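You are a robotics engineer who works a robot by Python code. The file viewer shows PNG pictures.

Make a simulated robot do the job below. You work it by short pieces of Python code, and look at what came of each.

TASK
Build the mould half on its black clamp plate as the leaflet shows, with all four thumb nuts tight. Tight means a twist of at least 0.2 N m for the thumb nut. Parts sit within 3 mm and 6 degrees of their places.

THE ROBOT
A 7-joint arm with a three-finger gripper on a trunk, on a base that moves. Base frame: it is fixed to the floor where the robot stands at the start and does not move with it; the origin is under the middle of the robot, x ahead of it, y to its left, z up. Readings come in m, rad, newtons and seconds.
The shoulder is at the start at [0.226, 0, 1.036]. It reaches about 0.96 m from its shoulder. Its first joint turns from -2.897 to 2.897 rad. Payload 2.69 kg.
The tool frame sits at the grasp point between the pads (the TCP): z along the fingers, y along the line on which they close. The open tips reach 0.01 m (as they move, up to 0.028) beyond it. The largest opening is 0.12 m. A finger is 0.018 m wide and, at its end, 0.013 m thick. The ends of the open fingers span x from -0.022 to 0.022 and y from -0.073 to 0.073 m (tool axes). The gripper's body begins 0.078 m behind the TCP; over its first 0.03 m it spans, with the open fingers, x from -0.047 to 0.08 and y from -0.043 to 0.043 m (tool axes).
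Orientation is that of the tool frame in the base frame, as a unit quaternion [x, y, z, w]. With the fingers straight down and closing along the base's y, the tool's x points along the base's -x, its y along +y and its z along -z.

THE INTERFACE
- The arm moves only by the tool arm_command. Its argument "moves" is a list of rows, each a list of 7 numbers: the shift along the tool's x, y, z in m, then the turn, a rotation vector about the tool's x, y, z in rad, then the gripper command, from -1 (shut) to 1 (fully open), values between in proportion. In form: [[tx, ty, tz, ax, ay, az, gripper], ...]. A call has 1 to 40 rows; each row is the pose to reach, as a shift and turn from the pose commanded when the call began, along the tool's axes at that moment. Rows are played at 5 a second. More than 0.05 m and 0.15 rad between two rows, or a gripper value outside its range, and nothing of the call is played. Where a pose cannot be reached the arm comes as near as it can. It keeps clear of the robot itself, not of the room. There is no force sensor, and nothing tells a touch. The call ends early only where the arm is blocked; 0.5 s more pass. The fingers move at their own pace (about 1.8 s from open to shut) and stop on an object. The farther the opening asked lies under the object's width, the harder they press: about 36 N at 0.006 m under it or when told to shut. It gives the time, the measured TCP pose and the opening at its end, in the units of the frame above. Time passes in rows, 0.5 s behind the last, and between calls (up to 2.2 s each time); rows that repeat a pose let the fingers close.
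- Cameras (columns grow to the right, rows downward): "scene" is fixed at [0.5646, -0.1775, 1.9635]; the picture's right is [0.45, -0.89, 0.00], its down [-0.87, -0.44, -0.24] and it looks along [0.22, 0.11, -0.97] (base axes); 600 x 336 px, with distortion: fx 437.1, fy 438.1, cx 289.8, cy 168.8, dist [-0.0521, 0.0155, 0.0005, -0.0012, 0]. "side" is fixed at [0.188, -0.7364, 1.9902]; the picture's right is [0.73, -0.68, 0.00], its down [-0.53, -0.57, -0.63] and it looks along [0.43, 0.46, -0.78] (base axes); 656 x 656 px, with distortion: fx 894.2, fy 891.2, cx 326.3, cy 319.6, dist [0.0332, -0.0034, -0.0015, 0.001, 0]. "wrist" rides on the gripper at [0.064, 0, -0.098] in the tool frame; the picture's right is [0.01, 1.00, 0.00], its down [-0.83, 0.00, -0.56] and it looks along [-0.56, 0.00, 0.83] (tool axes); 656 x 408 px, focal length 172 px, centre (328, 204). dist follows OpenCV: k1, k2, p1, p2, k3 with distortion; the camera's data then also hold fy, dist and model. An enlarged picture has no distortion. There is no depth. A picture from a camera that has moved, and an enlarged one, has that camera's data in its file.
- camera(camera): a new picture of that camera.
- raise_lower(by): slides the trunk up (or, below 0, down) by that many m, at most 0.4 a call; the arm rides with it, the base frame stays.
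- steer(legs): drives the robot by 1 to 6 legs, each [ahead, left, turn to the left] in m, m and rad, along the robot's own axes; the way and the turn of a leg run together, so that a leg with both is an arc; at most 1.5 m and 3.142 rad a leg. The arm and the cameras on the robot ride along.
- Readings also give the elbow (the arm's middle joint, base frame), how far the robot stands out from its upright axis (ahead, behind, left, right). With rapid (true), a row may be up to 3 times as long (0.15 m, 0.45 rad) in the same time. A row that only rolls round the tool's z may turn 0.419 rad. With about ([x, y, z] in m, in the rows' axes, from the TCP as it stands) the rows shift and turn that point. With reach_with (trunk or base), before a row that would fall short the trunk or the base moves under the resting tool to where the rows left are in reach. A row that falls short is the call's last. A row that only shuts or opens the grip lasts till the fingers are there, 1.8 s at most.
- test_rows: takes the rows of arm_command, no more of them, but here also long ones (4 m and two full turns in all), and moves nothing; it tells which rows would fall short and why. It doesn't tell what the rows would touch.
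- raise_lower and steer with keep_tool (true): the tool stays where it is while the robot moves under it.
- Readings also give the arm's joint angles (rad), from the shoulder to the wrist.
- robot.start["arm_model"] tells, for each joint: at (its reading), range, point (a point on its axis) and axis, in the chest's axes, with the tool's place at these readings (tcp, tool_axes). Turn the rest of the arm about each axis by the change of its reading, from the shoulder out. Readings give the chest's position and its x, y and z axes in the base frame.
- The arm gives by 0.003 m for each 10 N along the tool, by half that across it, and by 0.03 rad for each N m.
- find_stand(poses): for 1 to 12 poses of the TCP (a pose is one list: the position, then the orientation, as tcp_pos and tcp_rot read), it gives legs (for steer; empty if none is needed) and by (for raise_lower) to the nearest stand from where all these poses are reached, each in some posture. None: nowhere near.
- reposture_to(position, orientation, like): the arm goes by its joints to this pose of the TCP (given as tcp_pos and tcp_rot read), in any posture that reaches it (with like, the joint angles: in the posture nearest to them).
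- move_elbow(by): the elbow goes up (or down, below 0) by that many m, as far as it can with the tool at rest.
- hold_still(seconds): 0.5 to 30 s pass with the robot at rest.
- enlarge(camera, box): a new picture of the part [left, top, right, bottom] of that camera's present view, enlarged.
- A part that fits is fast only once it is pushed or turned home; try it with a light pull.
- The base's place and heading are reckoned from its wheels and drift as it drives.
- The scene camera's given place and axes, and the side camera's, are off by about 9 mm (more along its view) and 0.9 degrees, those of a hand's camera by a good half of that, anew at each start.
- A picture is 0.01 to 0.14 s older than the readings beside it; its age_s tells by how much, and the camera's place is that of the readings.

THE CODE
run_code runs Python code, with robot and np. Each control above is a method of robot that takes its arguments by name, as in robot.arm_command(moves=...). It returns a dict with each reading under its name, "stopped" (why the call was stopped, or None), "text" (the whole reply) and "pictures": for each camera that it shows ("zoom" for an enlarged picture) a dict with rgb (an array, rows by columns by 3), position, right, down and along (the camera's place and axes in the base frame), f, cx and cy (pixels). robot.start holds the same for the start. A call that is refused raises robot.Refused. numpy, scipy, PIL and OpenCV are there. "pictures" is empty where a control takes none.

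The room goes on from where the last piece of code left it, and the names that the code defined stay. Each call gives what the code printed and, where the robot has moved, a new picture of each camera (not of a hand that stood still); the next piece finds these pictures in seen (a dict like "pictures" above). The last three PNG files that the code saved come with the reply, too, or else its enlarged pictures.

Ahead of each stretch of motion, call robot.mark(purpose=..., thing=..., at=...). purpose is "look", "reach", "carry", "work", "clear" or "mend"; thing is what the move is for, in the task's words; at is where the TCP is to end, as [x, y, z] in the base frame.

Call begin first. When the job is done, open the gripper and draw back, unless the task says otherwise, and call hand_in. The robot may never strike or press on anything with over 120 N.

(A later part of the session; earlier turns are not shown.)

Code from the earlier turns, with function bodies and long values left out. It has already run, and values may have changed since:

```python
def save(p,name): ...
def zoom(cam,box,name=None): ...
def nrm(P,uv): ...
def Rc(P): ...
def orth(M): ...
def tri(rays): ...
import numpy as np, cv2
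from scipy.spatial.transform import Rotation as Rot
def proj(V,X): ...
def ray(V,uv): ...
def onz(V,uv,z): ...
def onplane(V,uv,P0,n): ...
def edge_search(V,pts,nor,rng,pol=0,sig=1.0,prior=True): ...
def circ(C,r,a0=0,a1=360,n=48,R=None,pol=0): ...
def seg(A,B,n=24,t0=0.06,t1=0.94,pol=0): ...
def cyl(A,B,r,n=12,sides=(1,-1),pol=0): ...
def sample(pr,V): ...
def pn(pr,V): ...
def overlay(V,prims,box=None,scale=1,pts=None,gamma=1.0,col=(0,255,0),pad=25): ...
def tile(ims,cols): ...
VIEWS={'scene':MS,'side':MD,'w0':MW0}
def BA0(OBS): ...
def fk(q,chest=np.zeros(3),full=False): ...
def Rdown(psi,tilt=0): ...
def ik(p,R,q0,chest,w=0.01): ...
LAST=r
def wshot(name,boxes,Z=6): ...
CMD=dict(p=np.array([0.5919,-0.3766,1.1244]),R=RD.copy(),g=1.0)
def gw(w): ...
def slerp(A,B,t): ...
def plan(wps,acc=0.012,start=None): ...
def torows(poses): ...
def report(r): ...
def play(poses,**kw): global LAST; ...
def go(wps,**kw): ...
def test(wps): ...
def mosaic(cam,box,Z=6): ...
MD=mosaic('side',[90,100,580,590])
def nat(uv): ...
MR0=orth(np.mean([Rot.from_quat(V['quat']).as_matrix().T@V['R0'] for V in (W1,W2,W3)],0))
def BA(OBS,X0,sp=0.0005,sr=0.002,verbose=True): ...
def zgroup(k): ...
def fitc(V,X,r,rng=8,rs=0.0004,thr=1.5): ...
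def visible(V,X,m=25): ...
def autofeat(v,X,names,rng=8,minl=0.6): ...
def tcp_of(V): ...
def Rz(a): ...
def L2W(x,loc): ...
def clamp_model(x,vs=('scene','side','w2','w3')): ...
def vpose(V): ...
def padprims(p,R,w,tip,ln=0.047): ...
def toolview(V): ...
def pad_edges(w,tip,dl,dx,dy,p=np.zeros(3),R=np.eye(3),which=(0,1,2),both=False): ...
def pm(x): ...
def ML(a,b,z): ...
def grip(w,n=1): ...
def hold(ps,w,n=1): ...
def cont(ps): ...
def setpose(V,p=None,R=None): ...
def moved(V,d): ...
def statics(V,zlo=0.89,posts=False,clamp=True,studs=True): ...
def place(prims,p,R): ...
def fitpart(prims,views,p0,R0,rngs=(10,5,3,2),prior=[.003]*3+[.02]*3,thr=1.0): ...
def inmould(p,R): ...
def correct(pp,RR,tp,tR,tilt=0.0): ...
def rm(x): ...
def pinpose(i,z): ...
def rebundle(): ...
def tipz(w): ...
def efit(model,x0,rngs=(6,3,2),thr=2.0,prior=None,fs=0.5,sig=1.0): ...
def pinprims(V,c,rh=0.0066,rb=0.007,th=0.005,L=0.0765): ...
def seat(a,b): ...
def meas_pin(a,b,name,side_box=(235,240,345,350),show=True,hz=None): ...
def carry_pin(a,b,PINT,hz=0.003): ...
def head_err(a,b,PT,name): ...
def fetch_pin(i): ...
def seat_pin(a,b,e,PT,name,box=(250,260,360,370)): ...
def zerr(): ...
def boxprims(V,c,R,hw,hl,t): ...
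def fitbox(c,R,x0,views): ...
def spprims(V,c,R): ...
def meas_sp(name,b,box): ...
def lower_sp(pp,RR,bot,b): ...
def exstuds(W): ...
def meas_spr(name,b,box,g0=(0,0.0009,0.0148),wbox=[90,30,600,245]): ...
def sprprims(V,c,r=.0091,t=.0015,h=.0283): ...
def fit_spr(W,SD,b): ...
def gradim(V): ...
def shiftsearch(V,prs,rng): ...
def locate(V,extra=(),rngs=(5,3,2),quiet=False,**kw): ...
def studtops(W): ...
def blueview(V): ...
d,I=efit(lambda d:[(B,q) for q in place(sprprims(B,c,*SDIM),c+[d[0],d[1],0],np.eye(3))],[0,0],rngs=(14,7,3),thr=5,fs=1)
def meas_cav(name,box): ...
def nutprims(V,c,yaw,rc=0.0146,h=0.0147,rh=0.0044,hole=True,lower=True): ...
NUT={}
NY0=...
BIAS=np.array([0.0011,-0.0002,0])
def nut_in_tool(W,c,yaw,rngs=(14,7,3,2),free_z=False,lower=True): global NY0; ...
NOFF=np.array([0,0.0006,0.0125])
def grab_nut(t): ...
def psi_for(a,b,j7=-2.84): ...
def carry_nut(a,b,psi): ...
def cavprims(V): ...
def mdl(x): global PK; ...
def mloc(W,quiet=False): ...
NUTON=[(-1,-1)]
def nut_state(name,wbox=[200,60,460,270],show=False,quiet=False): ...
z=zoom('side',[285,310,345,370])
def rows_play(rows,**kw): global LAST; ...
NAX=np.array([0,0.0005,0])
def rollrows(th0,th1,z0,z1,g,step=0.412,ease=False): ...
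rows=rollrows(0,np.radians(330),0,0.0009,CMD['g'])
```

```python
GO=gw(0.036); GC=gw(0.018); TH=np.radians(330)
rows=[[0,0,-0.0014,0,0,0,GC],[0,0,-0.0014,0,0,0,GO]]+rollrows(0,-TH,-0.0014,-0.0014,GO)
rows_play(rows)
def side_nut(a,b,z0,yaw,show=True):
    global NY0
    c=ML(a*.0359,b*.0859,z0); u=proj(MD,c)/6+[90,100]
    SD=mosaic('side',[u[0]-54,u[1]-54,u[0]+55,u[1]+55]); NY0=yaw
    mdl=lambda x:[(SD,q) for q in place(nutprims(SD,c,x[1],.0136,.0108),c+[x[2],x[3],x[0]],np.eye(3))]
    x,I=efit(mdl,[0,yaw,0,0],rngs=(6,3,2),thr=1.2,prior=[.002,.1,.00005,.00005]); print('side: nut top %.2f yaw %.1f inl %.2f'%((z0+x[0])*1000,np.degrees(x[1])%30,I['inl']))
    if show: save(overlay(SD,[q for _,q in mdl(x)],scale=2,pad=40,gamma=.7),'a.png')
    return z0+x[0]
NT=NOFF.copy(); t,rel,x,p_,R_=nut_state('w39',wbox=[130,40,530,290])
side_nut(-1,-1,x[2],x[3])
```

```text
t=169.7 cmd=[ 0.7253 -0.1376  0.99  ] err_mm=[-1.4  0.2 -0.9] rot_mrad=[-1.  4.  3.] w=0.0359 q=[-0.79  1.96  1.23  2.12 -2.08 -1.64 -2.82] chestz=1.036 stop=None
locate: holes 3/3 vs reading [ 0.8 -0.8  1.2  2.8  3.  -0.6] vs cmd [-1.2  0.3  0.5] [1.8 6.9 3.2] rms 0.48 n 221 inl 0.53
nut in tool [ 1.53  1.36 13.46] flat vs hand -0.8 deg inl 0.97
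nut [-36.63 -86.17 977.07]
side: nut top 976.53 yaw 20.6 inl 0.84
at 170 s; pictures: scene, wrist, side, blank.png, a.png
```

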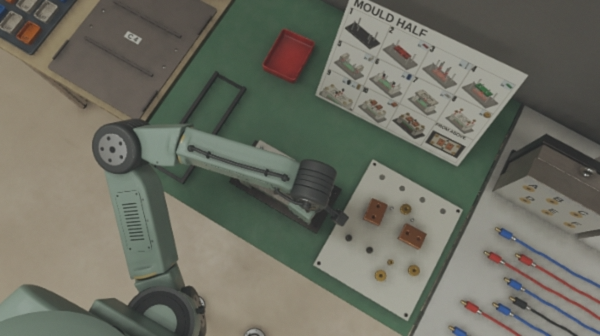

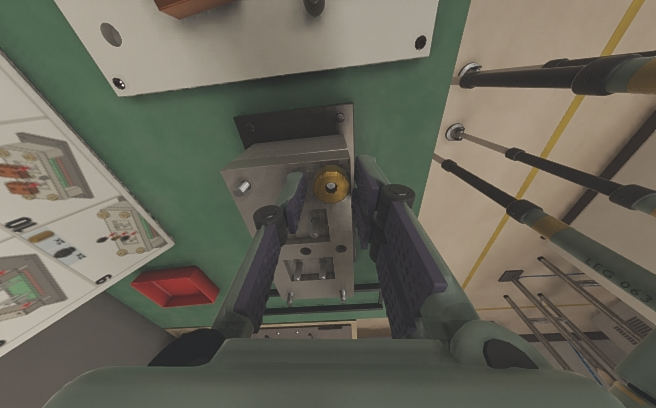

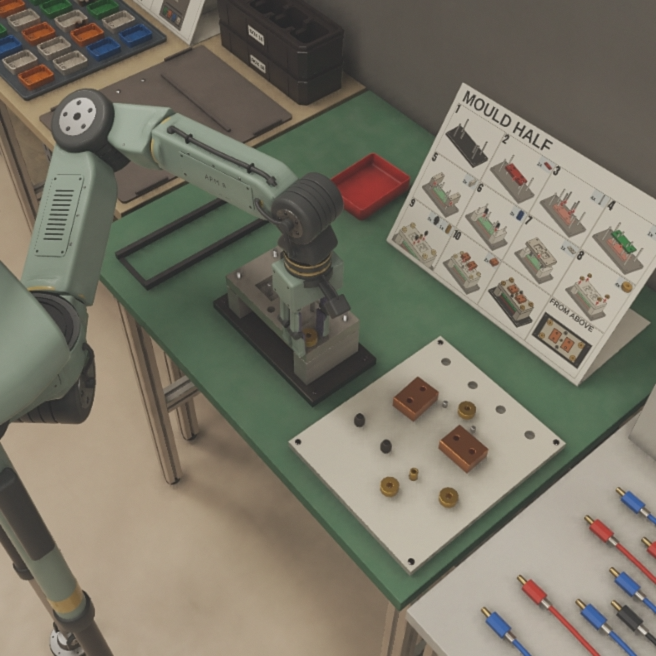

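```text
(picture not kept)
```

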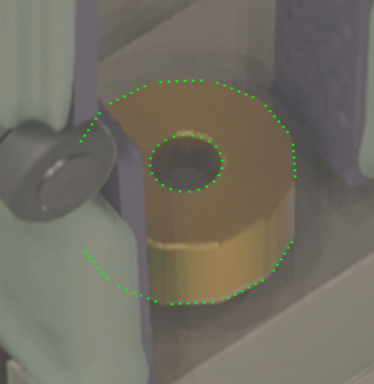

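```python
def addrows(rows,d): return [[r[0]+d[0],r[1]+d[1],r[2]+d[2],*r[3:]] for r in rows]
def cycle(t,gain=0.7,feed=0.0011):
    d=(t-NOFF)*[gain,gain,1]
    rows=[[*d,0,0,0,gw(0.031)],[*d,0,0,0,GC]]+addrows(rollrows(0,TH,0.0003,feed+.0003,GC),d)
    e=rows[-1]; rows+=[[e[0],e[1],e[2]-.0003,0,0,TH,GC],[e[0],e[1],e[2]-.0003,0,0,TH,GO]]+addrows(rollrows(TH,0,feed,feed,GO),d)
    rows_play(rows)
for i in range(2):
    cycle(t)
    t,rel,x,p_,R_=nut_state('w39',wbox=[130,40,530,290]); zn=side_nut(-1,-1,x[2],x[3])
```

```text
t=177.1 cmd=[ 0.7246 -0.1385  0.9879] err_mm=[-1.7 -0.2  0.3] rot_mrad=[-1.  4.  3.] w=0.0359 q=[-0.78  1.96  1.23  2.12 -2.08 -1.64 -2.83] chestz=1.0358 stop=None
locate: holes 3/3 vs reading [ 0.8 -1.3  0.4  2.7  3.4 -0.4] vs cmd [-1.1 -0.6  1.5] [2.3 6.7 2.9] rms 0.47 n 221 inl 0.53
nut in tool [-0.36  1.06 13.47] flat vs hand -0.2 deg inl 0.99
nut [-36.64 -86.23 975.97]
side: nut top 975.37 yaw 21.0 inl 0.80
t=184.7 cmd=[ 0.7243 -0.1382  0.9859] err_mm=[-1.4  1.  -0.4] rot_mrad=[-2. -4.  6.] w=0.0359 q=[-0.79  1.95  1.23  2.13 -2.07 -1.63 -2.84] chestz=1.0376 stop=None
locate: holes 2/3 vs reading [ 0.6 -1.7  0.4  2.7  4.5 -2.1] vs cmd [-1.3 -0.2  1.2] [-0.2  0.7  4.6] rms 0.47 n 223 inl 0.53
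nut in tool [ 0.13  0.33 12.55] flat vs hand -0.3 deg inl 0.93
nut [-36.41 -86.12 974.5 ]
side: nut top 974.16 yaw 21.3 inl 0.87
at 185 s; pictures: scene, wrist, side, blank.png, a.png
```

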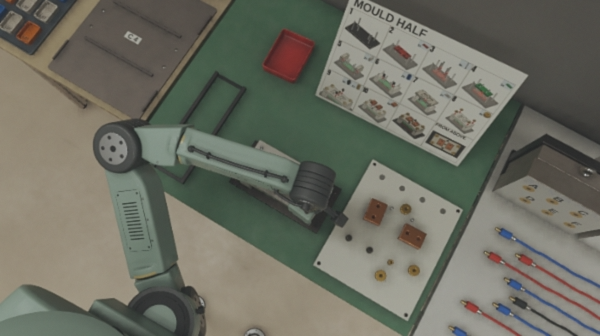

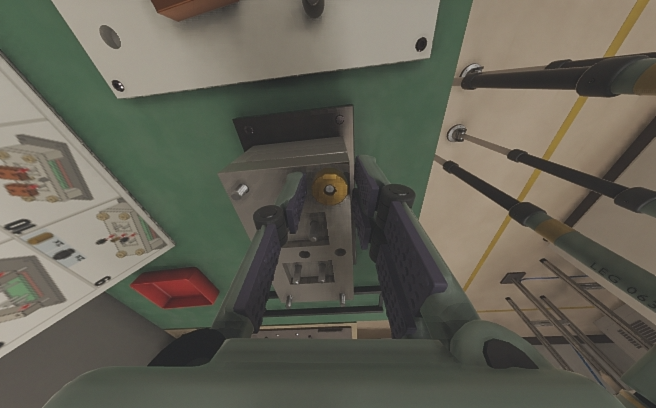

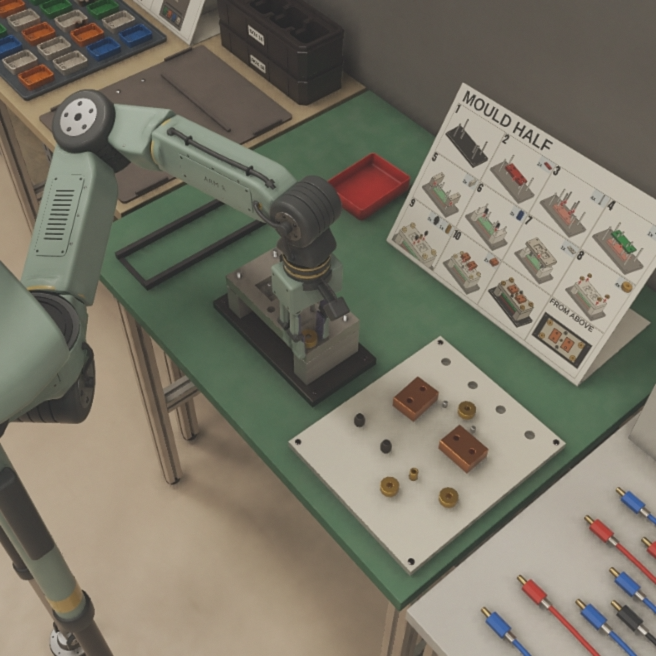

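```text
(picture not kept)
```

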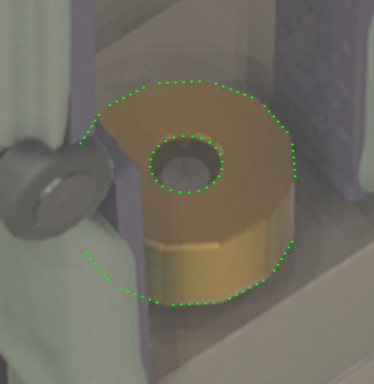

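```python
def lag():
    Rr=Rot.from_quat(LAST['tcp_rot']).as_matrix(); w=LAST['pictures']['wrist']; Rw=orth(Rc(w))@MR0.T
    return np.mean([Rot.from_matrix(R@CMD['R'].T).as_rotvec()[2] for R in (Rr,Rw)])*1000   # >0: the hand is behind in a clockwise turn
def slip():
    W=wshot('tmp',[273,150,383,218]); VIEWS.pop('tmp'); setpose(W); p_,R_=vpose(W); best=None
    global NY0
    psi=np.arctan2(-R_[1,0],-R_[0,0]); c=p_+R_@NOFF
    for y0 in np.radians([0,10,20]):
        NY0=psi+y0
        s=shiftsearch(W,place(nutprims(W,c,NY0,.0136,.0108),c,np.eye(3)),20); c1=onz(W,proj(W,c)+s[0],c[2]) if s is not None else c
        mdl=lambda x:[(W,q) for q in place(nutprims(W,c,x[3],.0136,.0108),x[:3],np.eye(3))]
        x,I=efit(mdl,[*c1,NY0],rngs=(5,3,2),thr=1.2,prior=[.002,.002,.001,.1])
        if best is None or I['inl']>best[0]: best=(I['inl'],x)
    inl,x=best; rel=(np.degrees(x[3]-psi)+15)%30-15
    print('   lag %.0f mrad, nut vs hand %.1f deg (inl %.2f) in tool'%(lag(),rel,inl),(R_.T@(x[:3]-p_)*1000).round(1)); return rel
def close_on(t,gain=0.7):
    d=(t-NOFF)*[gain,gain,1]; return d,[[*d,0,0,0,gw(0.031)],[*d,0,0,0,GC]]
d,rows=close_on(t); rows_play(rows+addrows(rollrows(0,np.radians(270),0.0001,0.001,GC),d)); rel=slip()
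done=270
while done<330 and abs(rel)<2 and lag()<12:
    rows_play(rollrows(0,np.radians(30),0,0.0001,GC,step=0.27)); done+=30; rel=slip()
```

```text
t=188.6 cmd=[ 0.7241 -0.1378  0.9848] err_mm=[-1.  -0.1 -0.1] rot_mrad=[ 4. -2.  2.] w=0.0257 q=[-0.74  1.83  1.18  2.13 -2.   -1.76  1.82] chestz=1.0351 stop=None
Traceback (most recent call last):
  File "code83", line 18, in <module>
    d,rows=close_on(t); rows_play(rows+addrows(rollrows(0,np.radians(270),0.0001,0.001,GC),d)); rel=slip()
                                                                                                    ~~~~^^
  File "code83", line 15, in slip
    print('   lag %.0f mrad, nut vs hand %.1f deg (inl %.2f) in tool'%(lag(),rel,inl),(R_.T@(x[:3]-p_)*1000).round(1)); return rel
                                                                       ~~~^^
  File "code83", line 2, in lag
    Rr=Rot.from_quat(LAST['tcp_rot']).as_matrix(); w=LAST['pictures']['wrist']; Rw=orth(Rc(w))@MR0.T
                                                     ~~~~~~~~~~~~~~~~^^^^^^^^^
KeyError: 'wrist'
at 189 s; pictures: scene, wrist, side, blank.png
```

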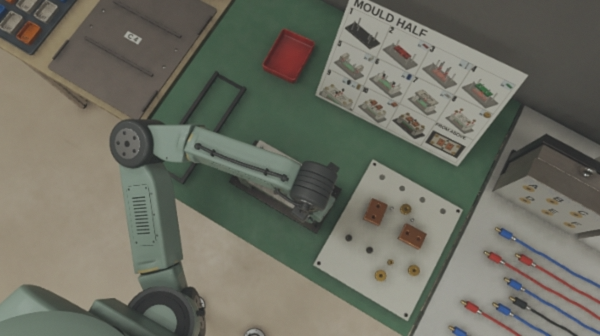

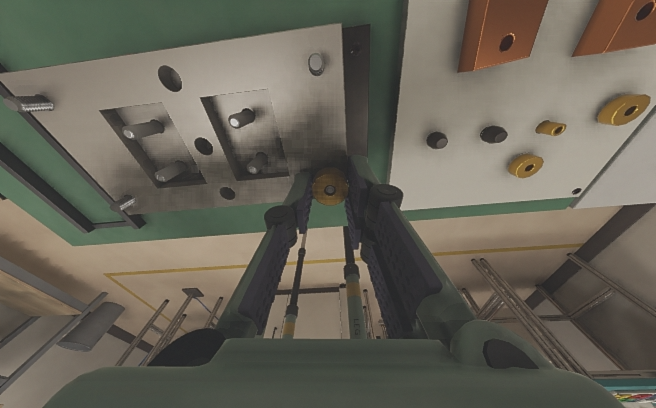

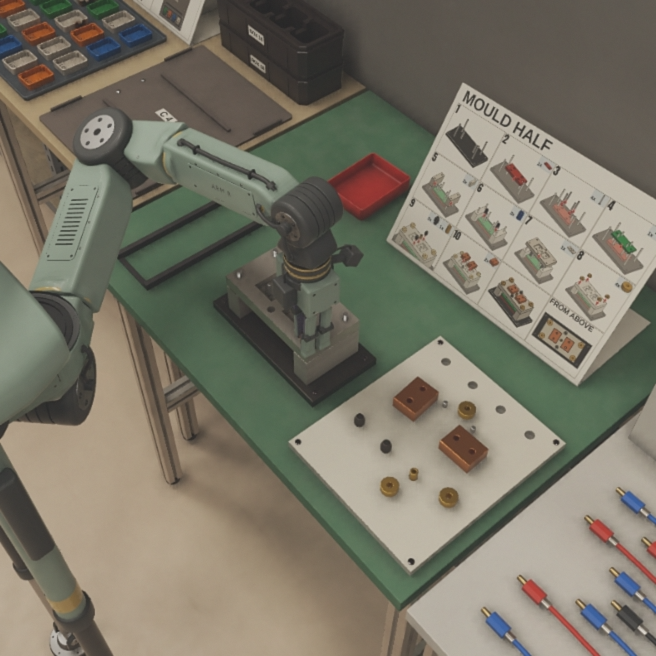

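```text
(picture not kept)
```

```python
def lag(W):
    p,R=tcp_of(W); return Rot.from_matrix(R@CMD['R'].T).as_rotvec()[2]*1000
def slip():
    W=wshot('tmp',[273,150,383,218]); VIEWS.pop('tmp'); setpose(W); p_,R_=vpose(W); best=None
    global NY0
    psi=np.arctan2(-R_[1,0],-R_[0,0]); c=p_+R_@NOFF
    for y0 in np.radians([0,10,20]):
        NY0=psi+y0
        s=shiftsearch(W,place(nutprims(W,c,NY0,.0136,.0108),c,np.eye(3)),20); c1=onz(W,proj(W,c)+s[0],c[2]) if s is not None else c
        mdl=lambda x:[(W,q) for q in place(nutprims(W,c,x[3],.0136,.0108),x[:3],np.eye(3))]
        x,I=efit(mdl,[*c1,NY0],rngs=(5,3,2),thr=0.8,prior=[.002,.002,.001,.1])
        if best is None or I['inl']>best[0]: best=(I['inl'],x,[q for _,q in mdl(x)])
    inl,x,pr=best; rel=(np.degrees(x[3]-psi)+15)%30-15; L=lag(W)
    save(overlay(W,pr,box=[100,0,560,408],gamma=.6),'a.png')
    print('   lag %.0f mrad, nut vs hand %.1f deg (inl %.2f) in tool'%(L,rel,inl),(R_.T@(x[:3]-p_)*1000).round(1)); return rel,L
rel,L=slip(); done=270
while done<330 and abs(rel)<2 and L<12:
    rows_play(rollrows(0,np.radians(20),0,0.00007,GC,step=0.2)); done+=20; rel,L=slip()
```

```text
lag 3 mrad, nut vs hand 0.5 deg (inl 0.92) in tool [ 0.2  0.6 12.4]
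t=189.3 cmd=[ 0.7243 -0.1378  0.9847] err_mm=[-1.1 -0.1 -0.1] rot_mrad=[ 4. -1.  2.] w=0.0257 q=[-0.74  1.83  1.17  2.13 -2.01 -1.75  2.17] chestz=1.034 stop=None
   lag 0 mrad, nut vs hand 0.2 deg (inl 0.81) in tool [ 0.2  0.6 12.4]
t=190.2 cmd=[ 0.7244 -0.1379  0.9847] err_mm=[-1.1  0.1 -0.1] rot_mrad=[ 1. -3. -4.] w=0.0257 q=[-0.74  1.83  1.18  2.13 -2.   -1.75  2.52] chestz=1.0364 stop=None
   lag -4 mrad, nut vs hand 0.5 deg (inl 0.86) in tool [ 0.2  0.6 12.4]
t=191.0 cmd=[ 0.7245 -0.1381  0.9846] err_mm=[-1.1  0.3 -0.1] rot_mrad=[-2. -3. -1.] w=0.0257 q=[-0.72  1.77  1.15  2.13 -1.97 -1.8   2.85] chestz=1.0369 stop=None
   lag -1 mrad, nut vs hand -0.1 deg (inl 0.88) in tool [ 0.2  0.6 12.4]
at 191 s; pictures: scene, wrist, side, blank.png, a.png
```

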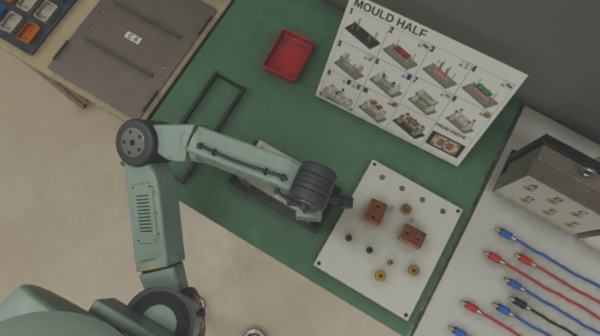

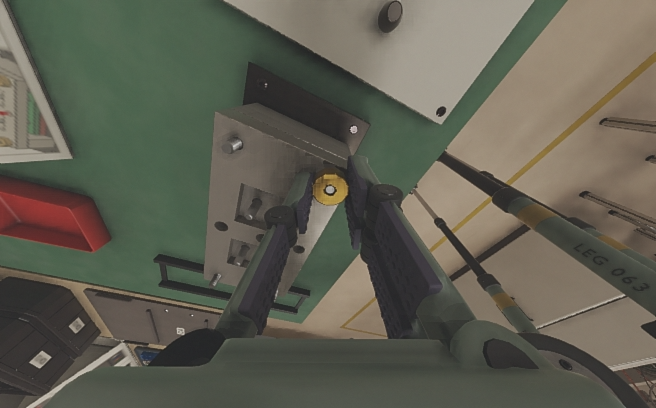

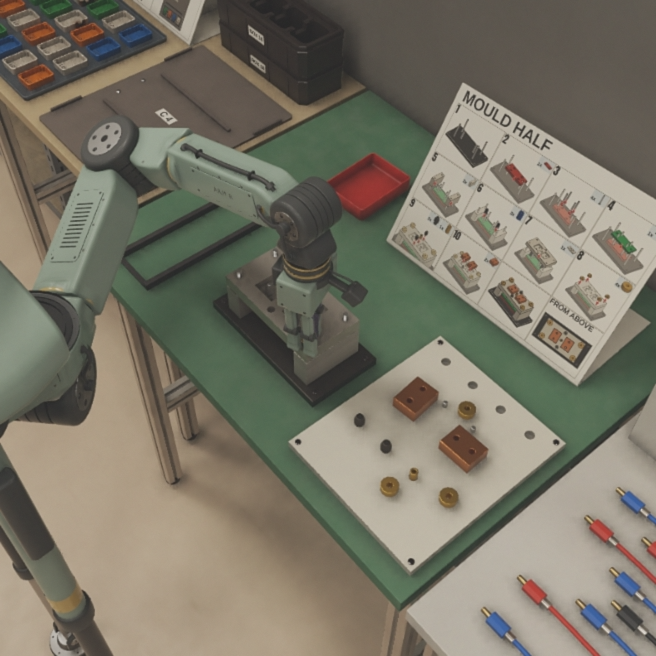

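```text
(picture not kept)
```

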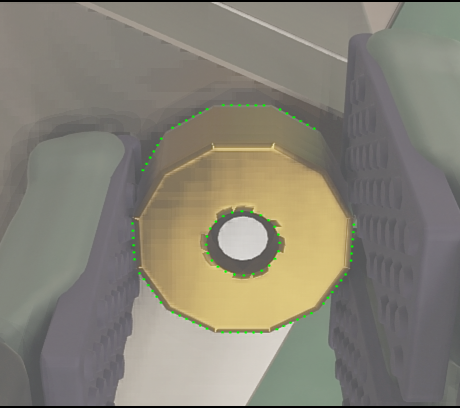

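```python
rows_play([[0,0,0,0,0,0,GO]]+rollrows(0,-TH,0,0,GO))
t,rel,x,p_,R_=nut_state('w39',wbox=[130,40,530,290]); zn=side_nut(-1,-1,x[2],x[3],show=False)
d,rows=close_on(t); rows_play(rows+addrows(rollrows(0,np.radians(20),0,0.00007,GC,step=0.2),d)); rel,L=slip(); done=20
while done<320 and abs(rel)<2 and L<12:
    rows_play(rollrows(0,np.radians(20),0,0.00007,GC,step=0.2)); done+=20; rel,L=slip()
print(done)
```

```text
t=194.7 cmd=[ 0.7245 -0.1384  0.9846] err_mm=[-2.  -0.1 -0.3] rot_mrad=[0. 0. 2.] w=0.036 q=[-0.8   1.98  1.25  2.13 -2.08 -1.61 -2.82] chestz=1.0353 stop=None
locate: holes 3/3 vs reading [ 0.6 -0.8 -0.4  5.6  3.2  0.6] vs cmd [-1.4  0.  -0.4] [4.5 2.9 2.8] rms 0.45 n 211 inl 0.50
nut in tool [ 0.17  0.3  11.06] flat vs hand -0.0 deg inl 0.94
nut [-36.35 -86.06 973.14]
side: nut top 973.04 yaw 20.9 inl 0.86
t=196.3 cmd=[ 0.7246 -0.1387  0.986 ] err_mm=[-1.6  0.5 -1.5] rot_mrad=[0. 0. 3.] w=0.0256 q=[-0.77  1.91  1.21  2.13 -2.05 -1.68 -2.5 ] chestz=1.0354 stop=None
   lag 4 mrad, nut vs hand 0.5 deg (inl 0.90) in tool [ 1.   0.4 12. ]
t=197.1 cmd=[ 0.7245 -0.1388  0.9859] err_mm=[-1.3  0.2 -1.5] rot_mrad=[ 5. -2.  3.] w=0.0256 q=[-0.74  1.84  1.18  2.13 -2.01 -1.74 -2.19] chestz=1.0353 stop=None
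   lag 4 mrad, nut vs hand 0.5 deg (inl 0.86) in tool [ 1.   0.4 11.8]
t=198.0 cmd=[ 0.7244 -0.1389  0.9858] err_mm=[-1.5  1.  -0.4] rot_mrad=[ 5. -3.  3.] w=0.0256 q=[-0.75  1.85  1.19  2.13 -2.01 -1.73 -1.83] chestz=1.0371 stop=None
   lag 3 mrad, nut vs hand 0.4 deg (inl 0.93) in tool [ 0.9  0.4 11.9]
t=198.8 cmd=[ 0.7242 -0.1389  0.9858] err_mm=[-1.3  0.7 -0.5] rot_mrad=[ 0. -6.  0.] w=0.0256 q=[-0.74  1.83  1.17  2.13 -2.   -1.76 -1.49] chestz=1.0343 stop=None
   lag -0 mrad, nut vs hand 0.8 deg (inl 0.91) in tool [ 0.9  0.4 12. ]
t=199.5 cmd=[ 0.724  -0.1389  0.9857] err_mm=[-0.4  1.7 -0.9] rot_mrad=[ 2. -2.  4.] w=0.0256 q=[-0.74  1.83  1.18  2.13 -2.   -1.75 -1.14] chestz=1.0339 stop=None
   lag 3 mrad, nut vs hand 0.5 deg (inl 0.92) in tool [ 0.8  0.4 12.1]
t=200.4 cmd=[ 0.7239 -0.1388  0.9856] err_mm=[-0.5  1.3 -0.8] rot_mrad=[-1. -4.  5.] w=0.0256 q=[-0.74  1.84  1.18  2.13 -2.01 -1.75 -0.8 ] chestz=1.0344 stop=None
   lag 4 mrad, nut vs hand 0.7 deg (inl 0.91) in tool [ 0.8  0.4 12.1]
t=201.2 cmd=[ 0.7238 -0.1387  0.9856] err_mm=[-2.4 -0.1 -1.6] rot_mrad=[-2. -3. 11.] w=0.0256 q=[-0.74  1.83  1.18  2.14 -2.   -1.74 -0.45] chestz=1.0381 stop=None
   lag 10 mrad, nut vs hand 7.3 deg (inl 0.96) in tool [ 0.1  0.7 12.1]
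140
at 201 s; pictures: scene, wrist, side, blank.png, a.png
```

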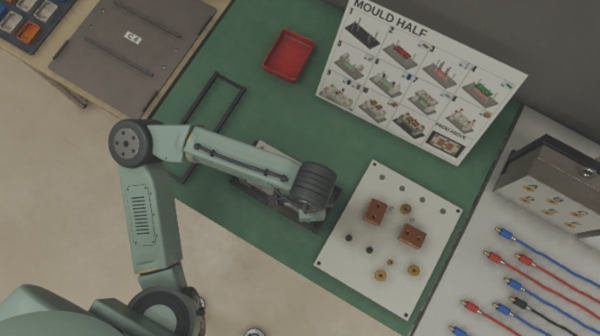

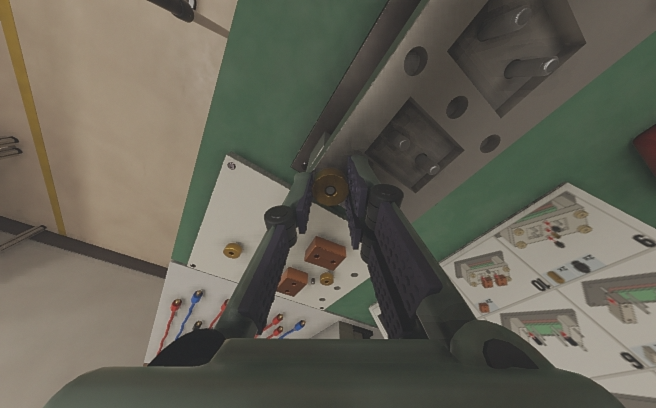

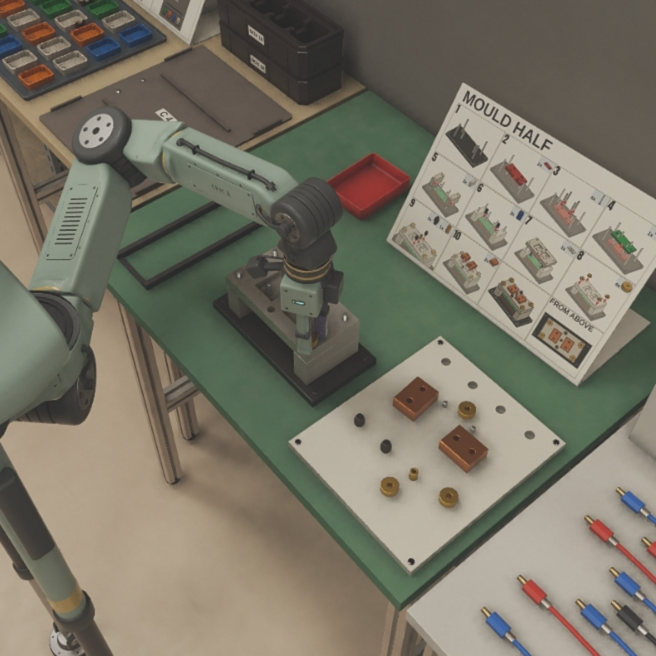

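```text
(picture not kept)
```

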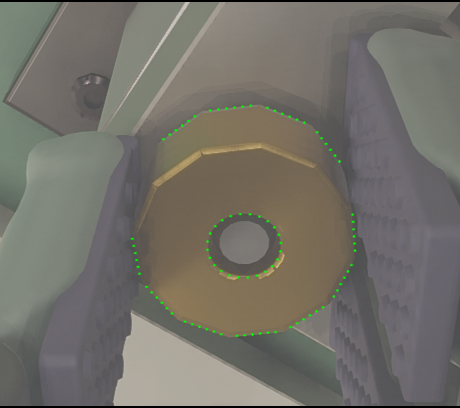

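```python
for i in range(2):
    rows_play(rollrows(0,np.radians(8),0,0,GC,step=0.08)); rel,L=slip()
```

```text
t=202.0 cmd=[ 0.7237 -0.1386  0.9856] err_mm=[-2.5  0.  -1.4] rot_mrad=[ 2. -1. 12.] w=0.0256 q=[-0.73  1.8   1.17  2.13 -1.99 -1.77 -0.33] chestz=1.038 stop=None
   lag 12 mrad, nut vs hand 13.4 deg (inl 0.94) in tool [-0.1  0.9 12.2]
t=202.8 cmd=[ 0.7237 -0.1386  0.9856] err_mm=[-2.   0.3 -1. ] rot_mrad=[3. 0. 9.] w=0.0256 q=[-0.75  1.85  1.18  2.13 -2.02 -1.74 -0.17] chestz=1.0345 stop=None
   lag 9 mrad, nut vs hand -9.9 deg (inl 0.91) in tool [-0.4  0.8 12.1]
at 203 s; pictures: scene, wrist, side, blank.png, a.png
```

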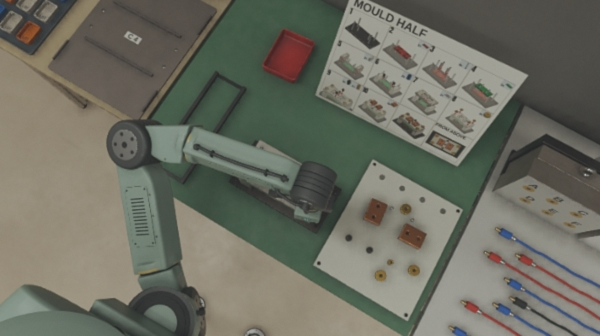

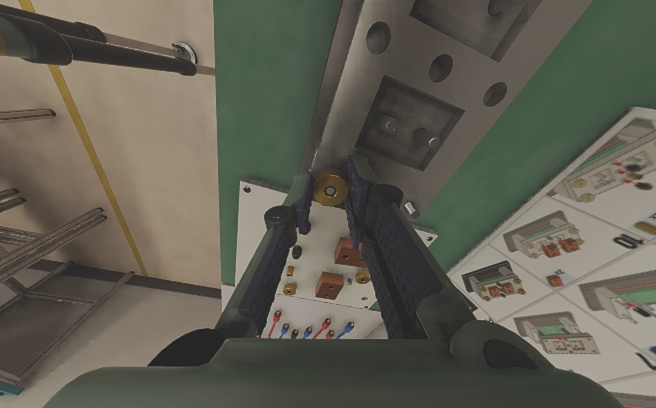

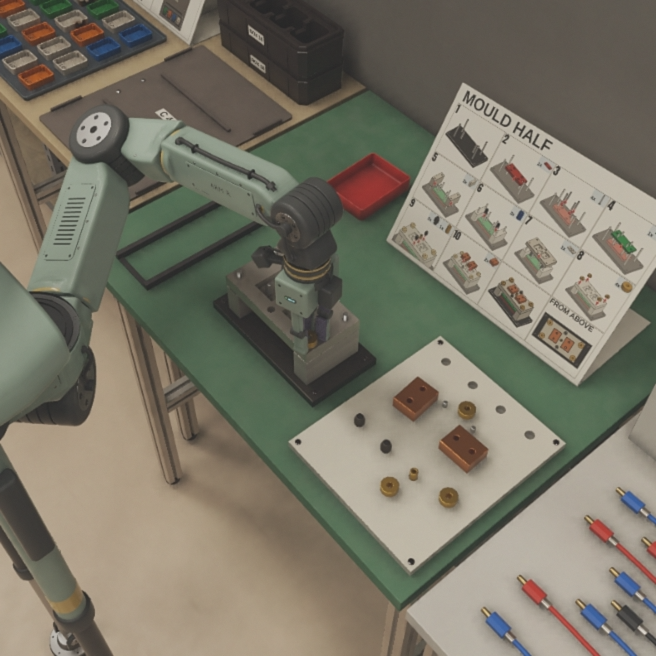

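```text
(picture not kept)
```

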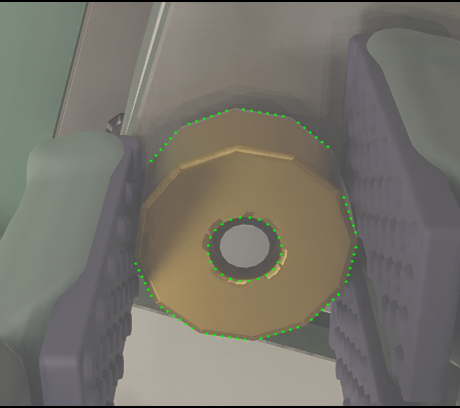

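```python
rows_play(rollrows(0,np.radians(52),0,0,-1.0,step=0.24)); rel,L=slip()
W=wshot('w40',[130,40,530,290]); mloc(W); p_,R_=vpose(W); print('hand yaw lag by vision',Rot.from_matrix(R_@CMD['R'].T).as_rotvec()*1000)
```

```text
t=203.9 cmd=[ 0.7238 -0.1381  0.9856] err_mm=[-1.7  0.  -0.7] rot_mrad=[ 4. -3. 16.] w=0.0256 q=[-0.74  1.82  1.17  2.13 -2.   -1.76  0.72] chestz=1.0363 stop=None
   lag 15 mrad, nut vs hand 4.2 deg (inl 0.71) in tool [-1.2  0.8 14.4]
locate: holes 8/9 vs reading [ 0.9 -0.1 -0.   2.2 -0.8  3.1] vs cmd [-1.4  0.3 -0.1] [ 6.5 -4.  18.4] rms 0.44 n 265 inl 0.39
hand yaw lag by vision [ 6.4545 -4.0043 18.3617]
at 204 s; pictures: scene, wrist, side, a.png, blank.png
```

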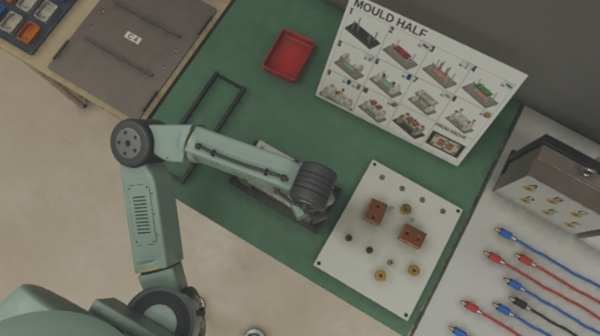

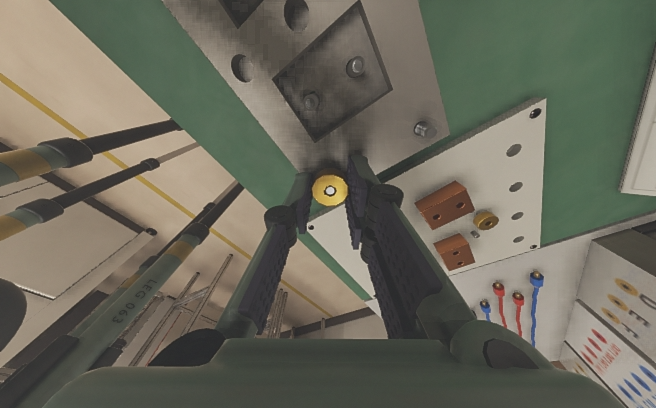

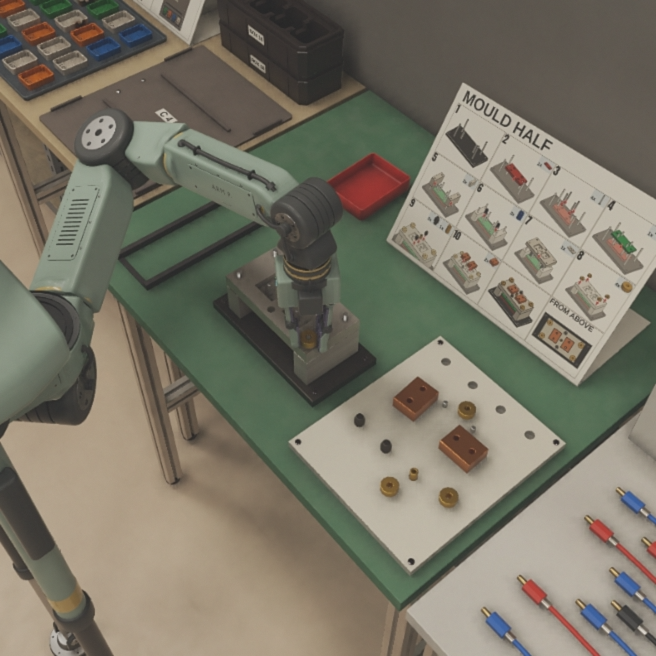

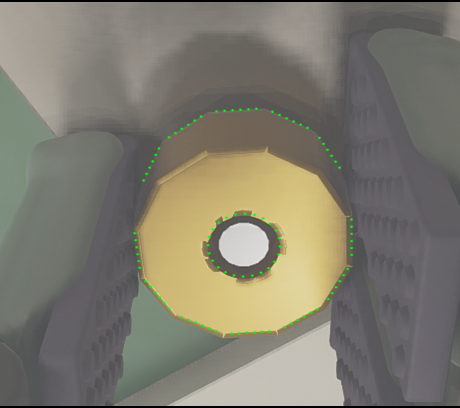

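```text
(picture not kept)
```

```python
def psi_now(): return np.degrees(np.arctan2(-CMD['R'][1,0],-CMD['R'][0,0]))
def fetch_nut(k,psi,psi0):
    p=CMD['p'].copy()
    robot.mark(purpose='clear',thing='thumb nut',at=[p[0],p[1],1.02])
    ps=[(p,CMD['R'],gw(0.038))]
    Rn=Rdown(psi); g=np.r_[NUT[k][:2],NUT[k][2]]-Rn@NOFF+BIAS; f=lambda s:Rdown(psi0+(psi-psi0)*s)
    ps+=plan([dict(p=[p[0],p[1],1.03],R=f(0.1),v=0.025,blend=0.018),dict(p=[(g[0]+p[0])/2,(g[1]+p[1])/2,1.03],R=f(0.5),blend=0.05),dict(p=[g[0],g[1],1.01],R=f(0.85),blend=0.05),dict(p=g+[0,0,0.035],R=Rn,w=0.04,v=0.03,blend=0.01),dict(p=g+[0,0,0.002],v=0.012)],start=cont(ps))
    robot.mark(purpose='reach',thing='thumb nut',at=[*g])
    play(ps)
    W=wshot('tmp',[273,135,383,215]); setpose(W); t,rel,x,pr=nut_in_tool(W,NUT[k][:3],NUT[k][3]); save(overlay(W,pr,scale=0.8,pad=60,gamma=.7),'a.png')
    return t,rel
print(psi_now())
t,rel=fetch_nut('nut3',10.3,psi_now())
assert np.abs(t[:2]).max()<0.003 and abs(rel)<3
grab_nut(t); carry_nut(1,1,psi_for(1,1)); NUTON.append((1,1))
NT=NOFF.copy(); NREL=0; t,rel,x,p_,R_=nut_state('w41',wbox=[130,40,530,290],show=True)
```

```text
-127.42785341489821
t=209.8 cmd=[ 0.6726 -0.3628  0.9072] err_mm=[-1.7 -1.1 -0.7] rot_mrad=[2. 0. 2.] w=0.04 q=[-0.08  1.88  1.51  1.9  -1.88 -1.53 -2.  ] chestz=1.0356 stop=None
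nut in tool [-0.85  1.2  13.98] flat vs hand -0.3 deg inl 0.97
t=211.2 cmd=[ 0.6733 -0.362   0.9057] err_mm=[-2.7 -0.1 -0.5] rot_mrad=[2. 0. 0.] w=0.0262 q=[-0.08  1.88  1.51  1.91 -1.88 -1.53 -2.  ] chestz=1.0356 stop=None
t=215.6 cmd=[0.806  0.0293 1.0025] err_mm=[-1.9 -0.4 -0.5] rot_mrad=[-0.  3.  4.] w=0.0262 q=[-1.1   1.88  1.24  1.93 -1.99 -1.76 -2.83] chestz=1.0353 stop=None
locate: holes 1/2 vs reading [ 0.4 -0.7  0.9 -0.6 -1.5  0.7] vs cmd [-1.7 -0.4  0.5] [-1.4 -0.7  3.8] rms 0.42 n 187 inl 0.41
nut in tool [-0.49  0.63 14.48] flat vs hand -1.3 deg inl 0.49
nut [ 35.11  85.72 988.54]
at 216 s; pictures: scene, wrist, side, blank.png, a.png
```

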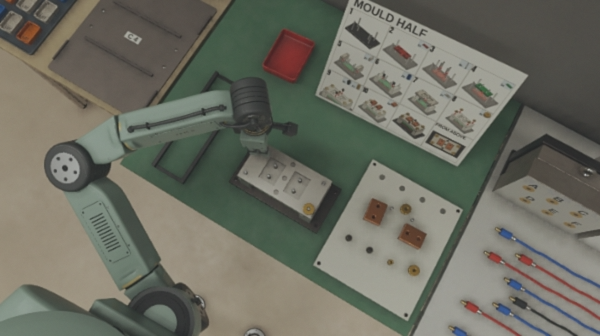

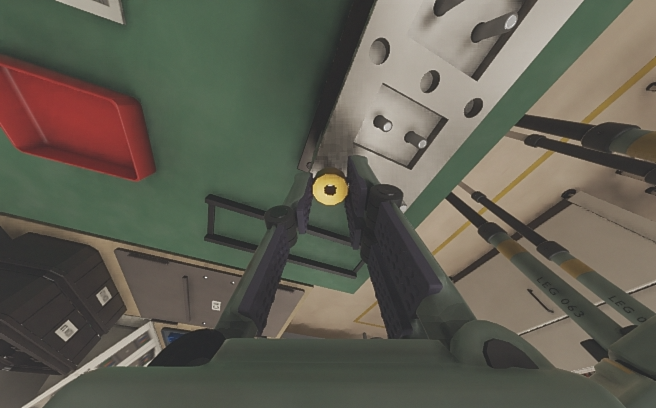

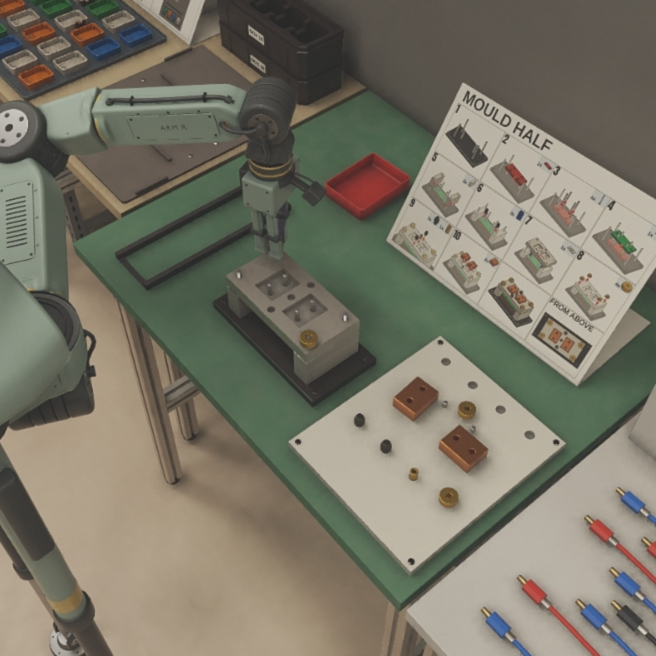

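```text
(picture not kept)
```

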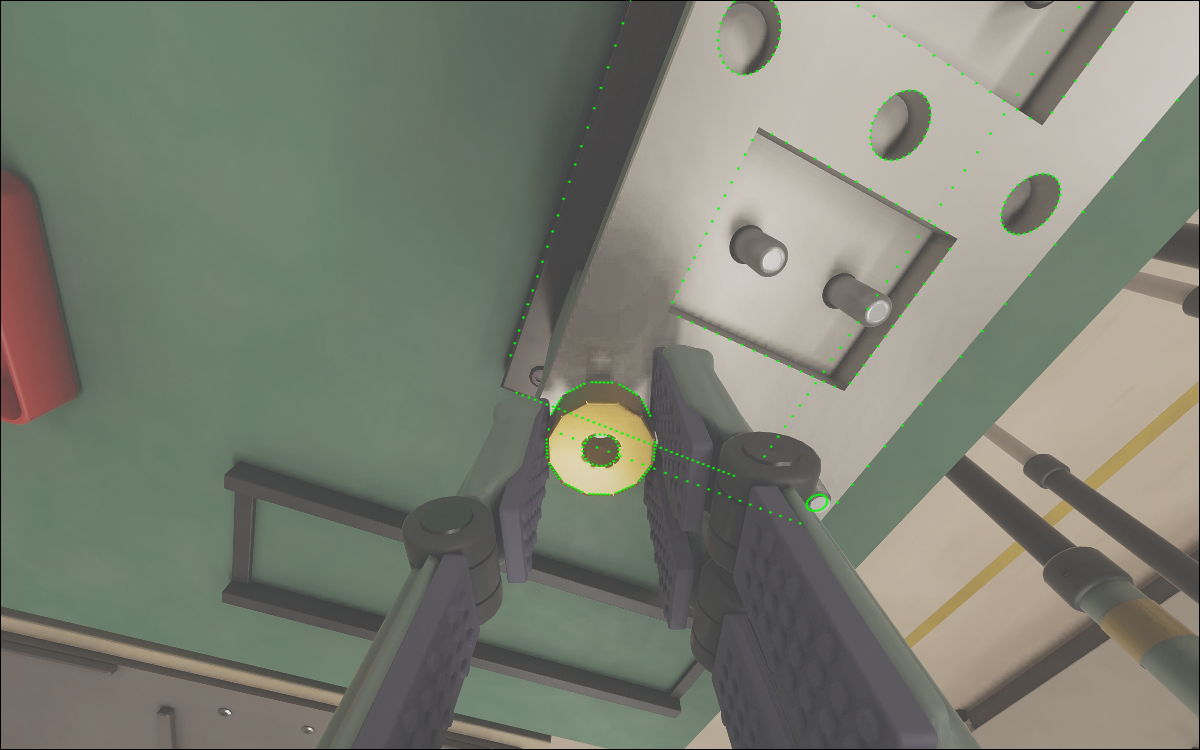

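```python
def start_nut(dxy,ztop):
    cp=CMD['p']+[dxy[0],dxy[1],0]; dz=ztop-0.978+0.0013
    go([dict(p=cp+[0,0,-0.001],v=0.001,blend=0),dict(p=cp+[0,0,-dz],v=0.0025)])
    W=wshot('tmp',[130,40,530,290]); mloc(W); p_,R_=vpose(W); z=(p_+R_@[0,0,.0128])[2]; print('nut top on thread %.2f'%(z*1000))
    assert 0.9768<z<0.9792
    robot.mark(purpose='work',thing='thumb nut',at=[*CMD['p']])
    rows=rollrows(0,TH,0,0.0010,GC); e=rows[-1]
    rows+=[[e[0],e[1],e[2]-.0012,0,0,TH,GC],[e[0],e[1],e[2]-.0012,0,0,TH,GO]]+rollrows(TH,0,-.0002,-.0002,GO)
    rows_play(rows)
def open_state(a,b):
    global NT,NREL
    NT=NOFF.copy(); NREL=0
    t,rel,x,p_,R_=nut_state('tmp2',wbox=[130,40,530,290],quiet=False); zn=side_nut(a,b,x[2],x[3]); return t,rel,x,zn
start_nut([0.0002,0.0005],0.9902)
t,rel,x,zn=open_state(1,1)
```

```text
t=217.2 cmd=[0.8062 0.0298 0.989 ] err_mm=[-2.2 -0.3  1.3] rot_mrad=[1. 2. 4.] w=0.0262 q=[-1.11  1.87  1.26  1.95 -1.97 -1.74 -2.83] chestz=1.0371 stop=None
locate: holes 2/3 vs reading [ 1.6 -0.7  0.9 -0.1 -0.6 -0. ] vs cmd [-1.6 -0.3  2.2] [0.9 0.1 3.8] rms 0.39 n 174 inl 0.38
nut top on thread 978.38
t=223.9 cmd=[0.8062 0.0298 0.9892] err_mm=[-2.7 -1.1 -1.2] rot_mrad=[-0.  3.  9.] w=0.0359 q=[-1.14  1.96  1.32  1.95 -2.03 -1.65 -2.8 ] chestz=1.0349 stop=None
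locate: holes 2/2 vs reading [ 1.9 -0.6  0.9  1.8 -1.8 -2.4] vs cmd [-1.1 -0.2  0.4] [2.5 0.6 7.5] rms 0.44 n 178 inl 0.39
nut in tool [-0.14  1.18 13.  ] flat vs hand -0.5 deg inl 0.58
nut [ 35.49  85.97 976.61]
side: nut top 976.52 yaw 19.7 inl 0.32
at 224 s; pictures: scene, wrist, side, blank.png, a.png
```

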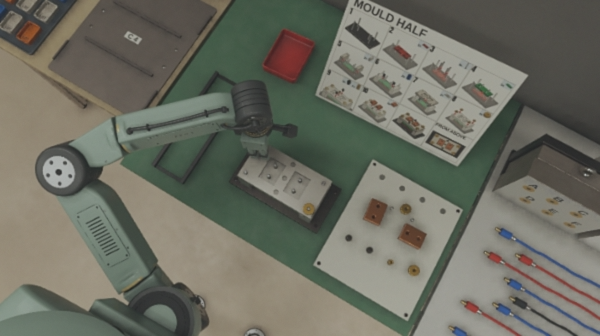

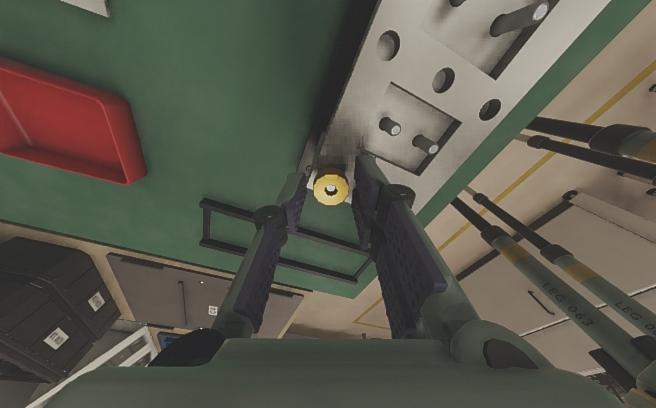

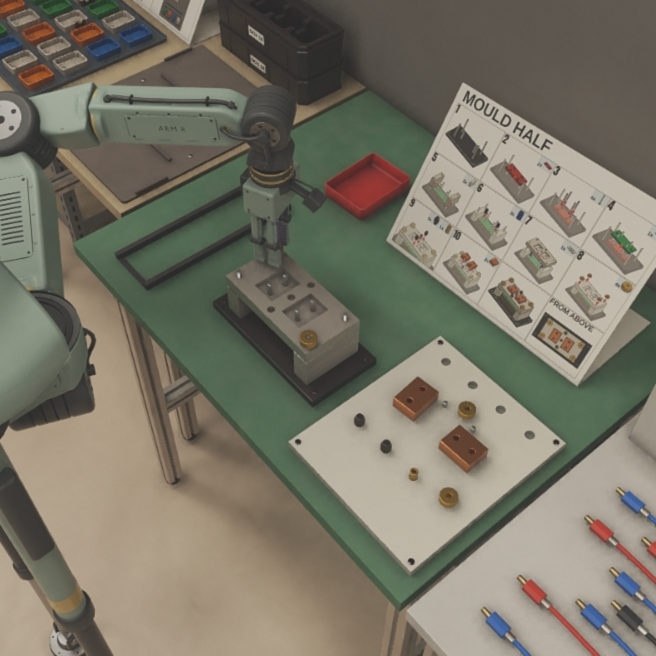

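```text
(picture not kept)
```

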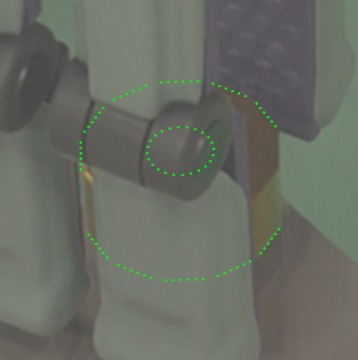

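```python
def open_state(a,b):
    global NT,NREL
    NT=NOFF.copy(); NREL=0
    t,rel,x,p_,R_=nut_state('tmp2',wbox=[170,40,500,270],quiet=True); return t,rel,x
def lim(t): return NOFF+np.clip(t-NOFF,[-.002,-.002,-.0007],[.002,.002,.0007])
def run_down(a,b,t,n=3):
    for i in range(n):
        cycle(lim(t)); t,rel,x=open_state(a,b)
    return t,rel,x
def tighten(t,a1=110,a2=95):
    d,rows=close_on(lim(t)); rows[-1][6]=-1.0
    rows+=addrows(rollrows(0,np.radians(a1),0,0.0004,-1.0)+rollrows(np.radians(a1),np.radians(a1+a2),0.0004,0.0004,-1.0,step=0.24),d)
    rows_play(rows); return slip()
t,rel,x=run_down(1,1,t)
assert x[2]<0.9742
rel,L=tighten(t)
```

```text
t=231.6 cmd=[0.8058 0.0298 0.9876] err_mm=[-2.8 -1.3 -0.9] rot_mrad=[-0.  3.  6.] w=0.0359 q=[-1.14  1.97  1.32  1.96 -2.03 -1.64 -2.8 ] chestz=1.0354 stop=None
nut in tool [-0.51  0.06 12.07] flat vs hand 0.0 deg inl 0.90
nut [ 35.56  85.76 976.02]
t=239.3 cmd=[0.806  0.0302 0.9869] err_mm=[-1.9 -0.1 -1. ] rot_mrad=[3. 0. 6.] w=0.0359 q=[-1.14  1.98  1.33  1.95 -2.04 -1.63 -2.79] chestz=1.0356 stop=None
nut in tool [ 0.99  0.75 12.72] flat vs hand -1.4 deg inl 0.82
nut [ 35.6   85.75 974.93]
t=247.0 cmd=[0.8062 0.0296 0.9856] err_mm=[-1.4 -0.4 -1.3] rot_mrad=[4. 2. 6.] w=0.0359 q=[-1.14  1.98  1.34  1.96 -2.04 -1.62 -2.79] chestz=1.0369 stop=None
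nut in tool [-0.89  0.85 12.53] flat vs hand -1.2 deg inl 0.80
nut [ 35.6   85.77 973.72]
t=251.1 cmd=[0.8048 0.03   0.9852] err_mm=[-0.6  0.6 -1.9] rot_mrad=[-1.  1.  3.] w=0.0261 q=[-1.11  1.85  1.25  1.96 -1.95 -1.74  0.74] chestz=1.0357 stop=None
   lag 3 mrad, nut vs hand 1.1 deg (inl 0.83) in tool [-0.8  0.6 12. ]
at 251 s; pictures: scene, wrist, side, blank.png, a.png
```

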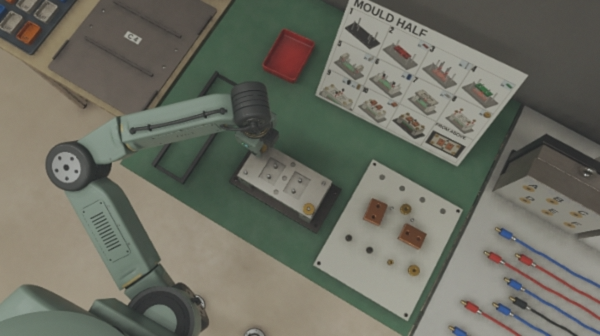

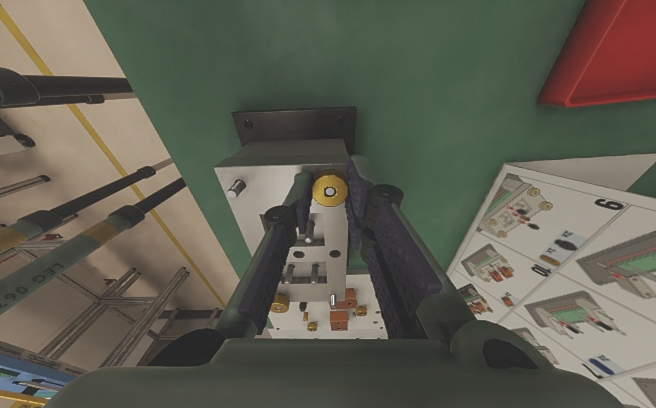

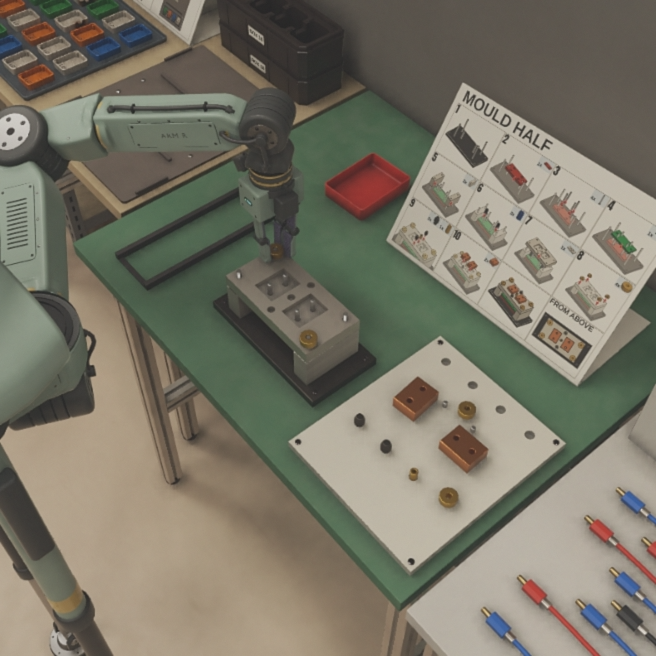

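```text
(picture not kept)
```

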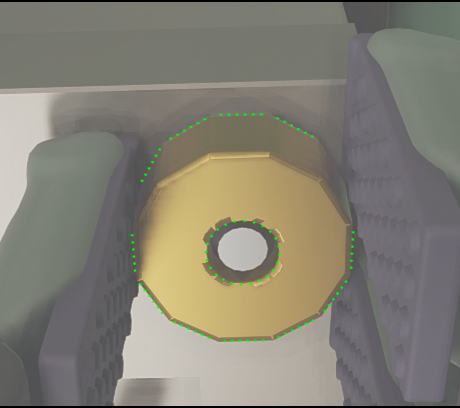

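```python
def finish(maxj=2.9):
    "turn on in 40 degree steps until the pads slip, then one firm twist"
    rel0,L=LASTSLIP
    while LAST['joint angles'][6]+0.7<maxj:
        rows_play(rollrows(0,np.radians(40),0,0.00012,-1.0,step=0.24)); rel,L=slip()
        if abs((rel-rel0+15)%30-15)>2.5 or L>11: return True,rel,L
        rel0=rel
    return False,rel0,L
LASTSLIP=(rel,L); print(finish())
```

```text
t=252.0 cmd=[0.805  0.0303 0.9851] err_mm=[-0.7  0.4 -1.4] rot_mrad=[ 2. -6.  6.] w=0.0261 q=[-1.1   1.82  1.23  1.96 -1.93 -1.77  1.42] chestz=1.0343 stop=None
   lag 5 mrad, nut vs hand 12.0 deg (inl 0.79) in tool [-0.7  0.8 12.3]
(True, np.float64(12.029680459880623), np.float64(5.165335744311693))
at 252 s; pictures: scene, wrist, side, blank.png, a.png
```

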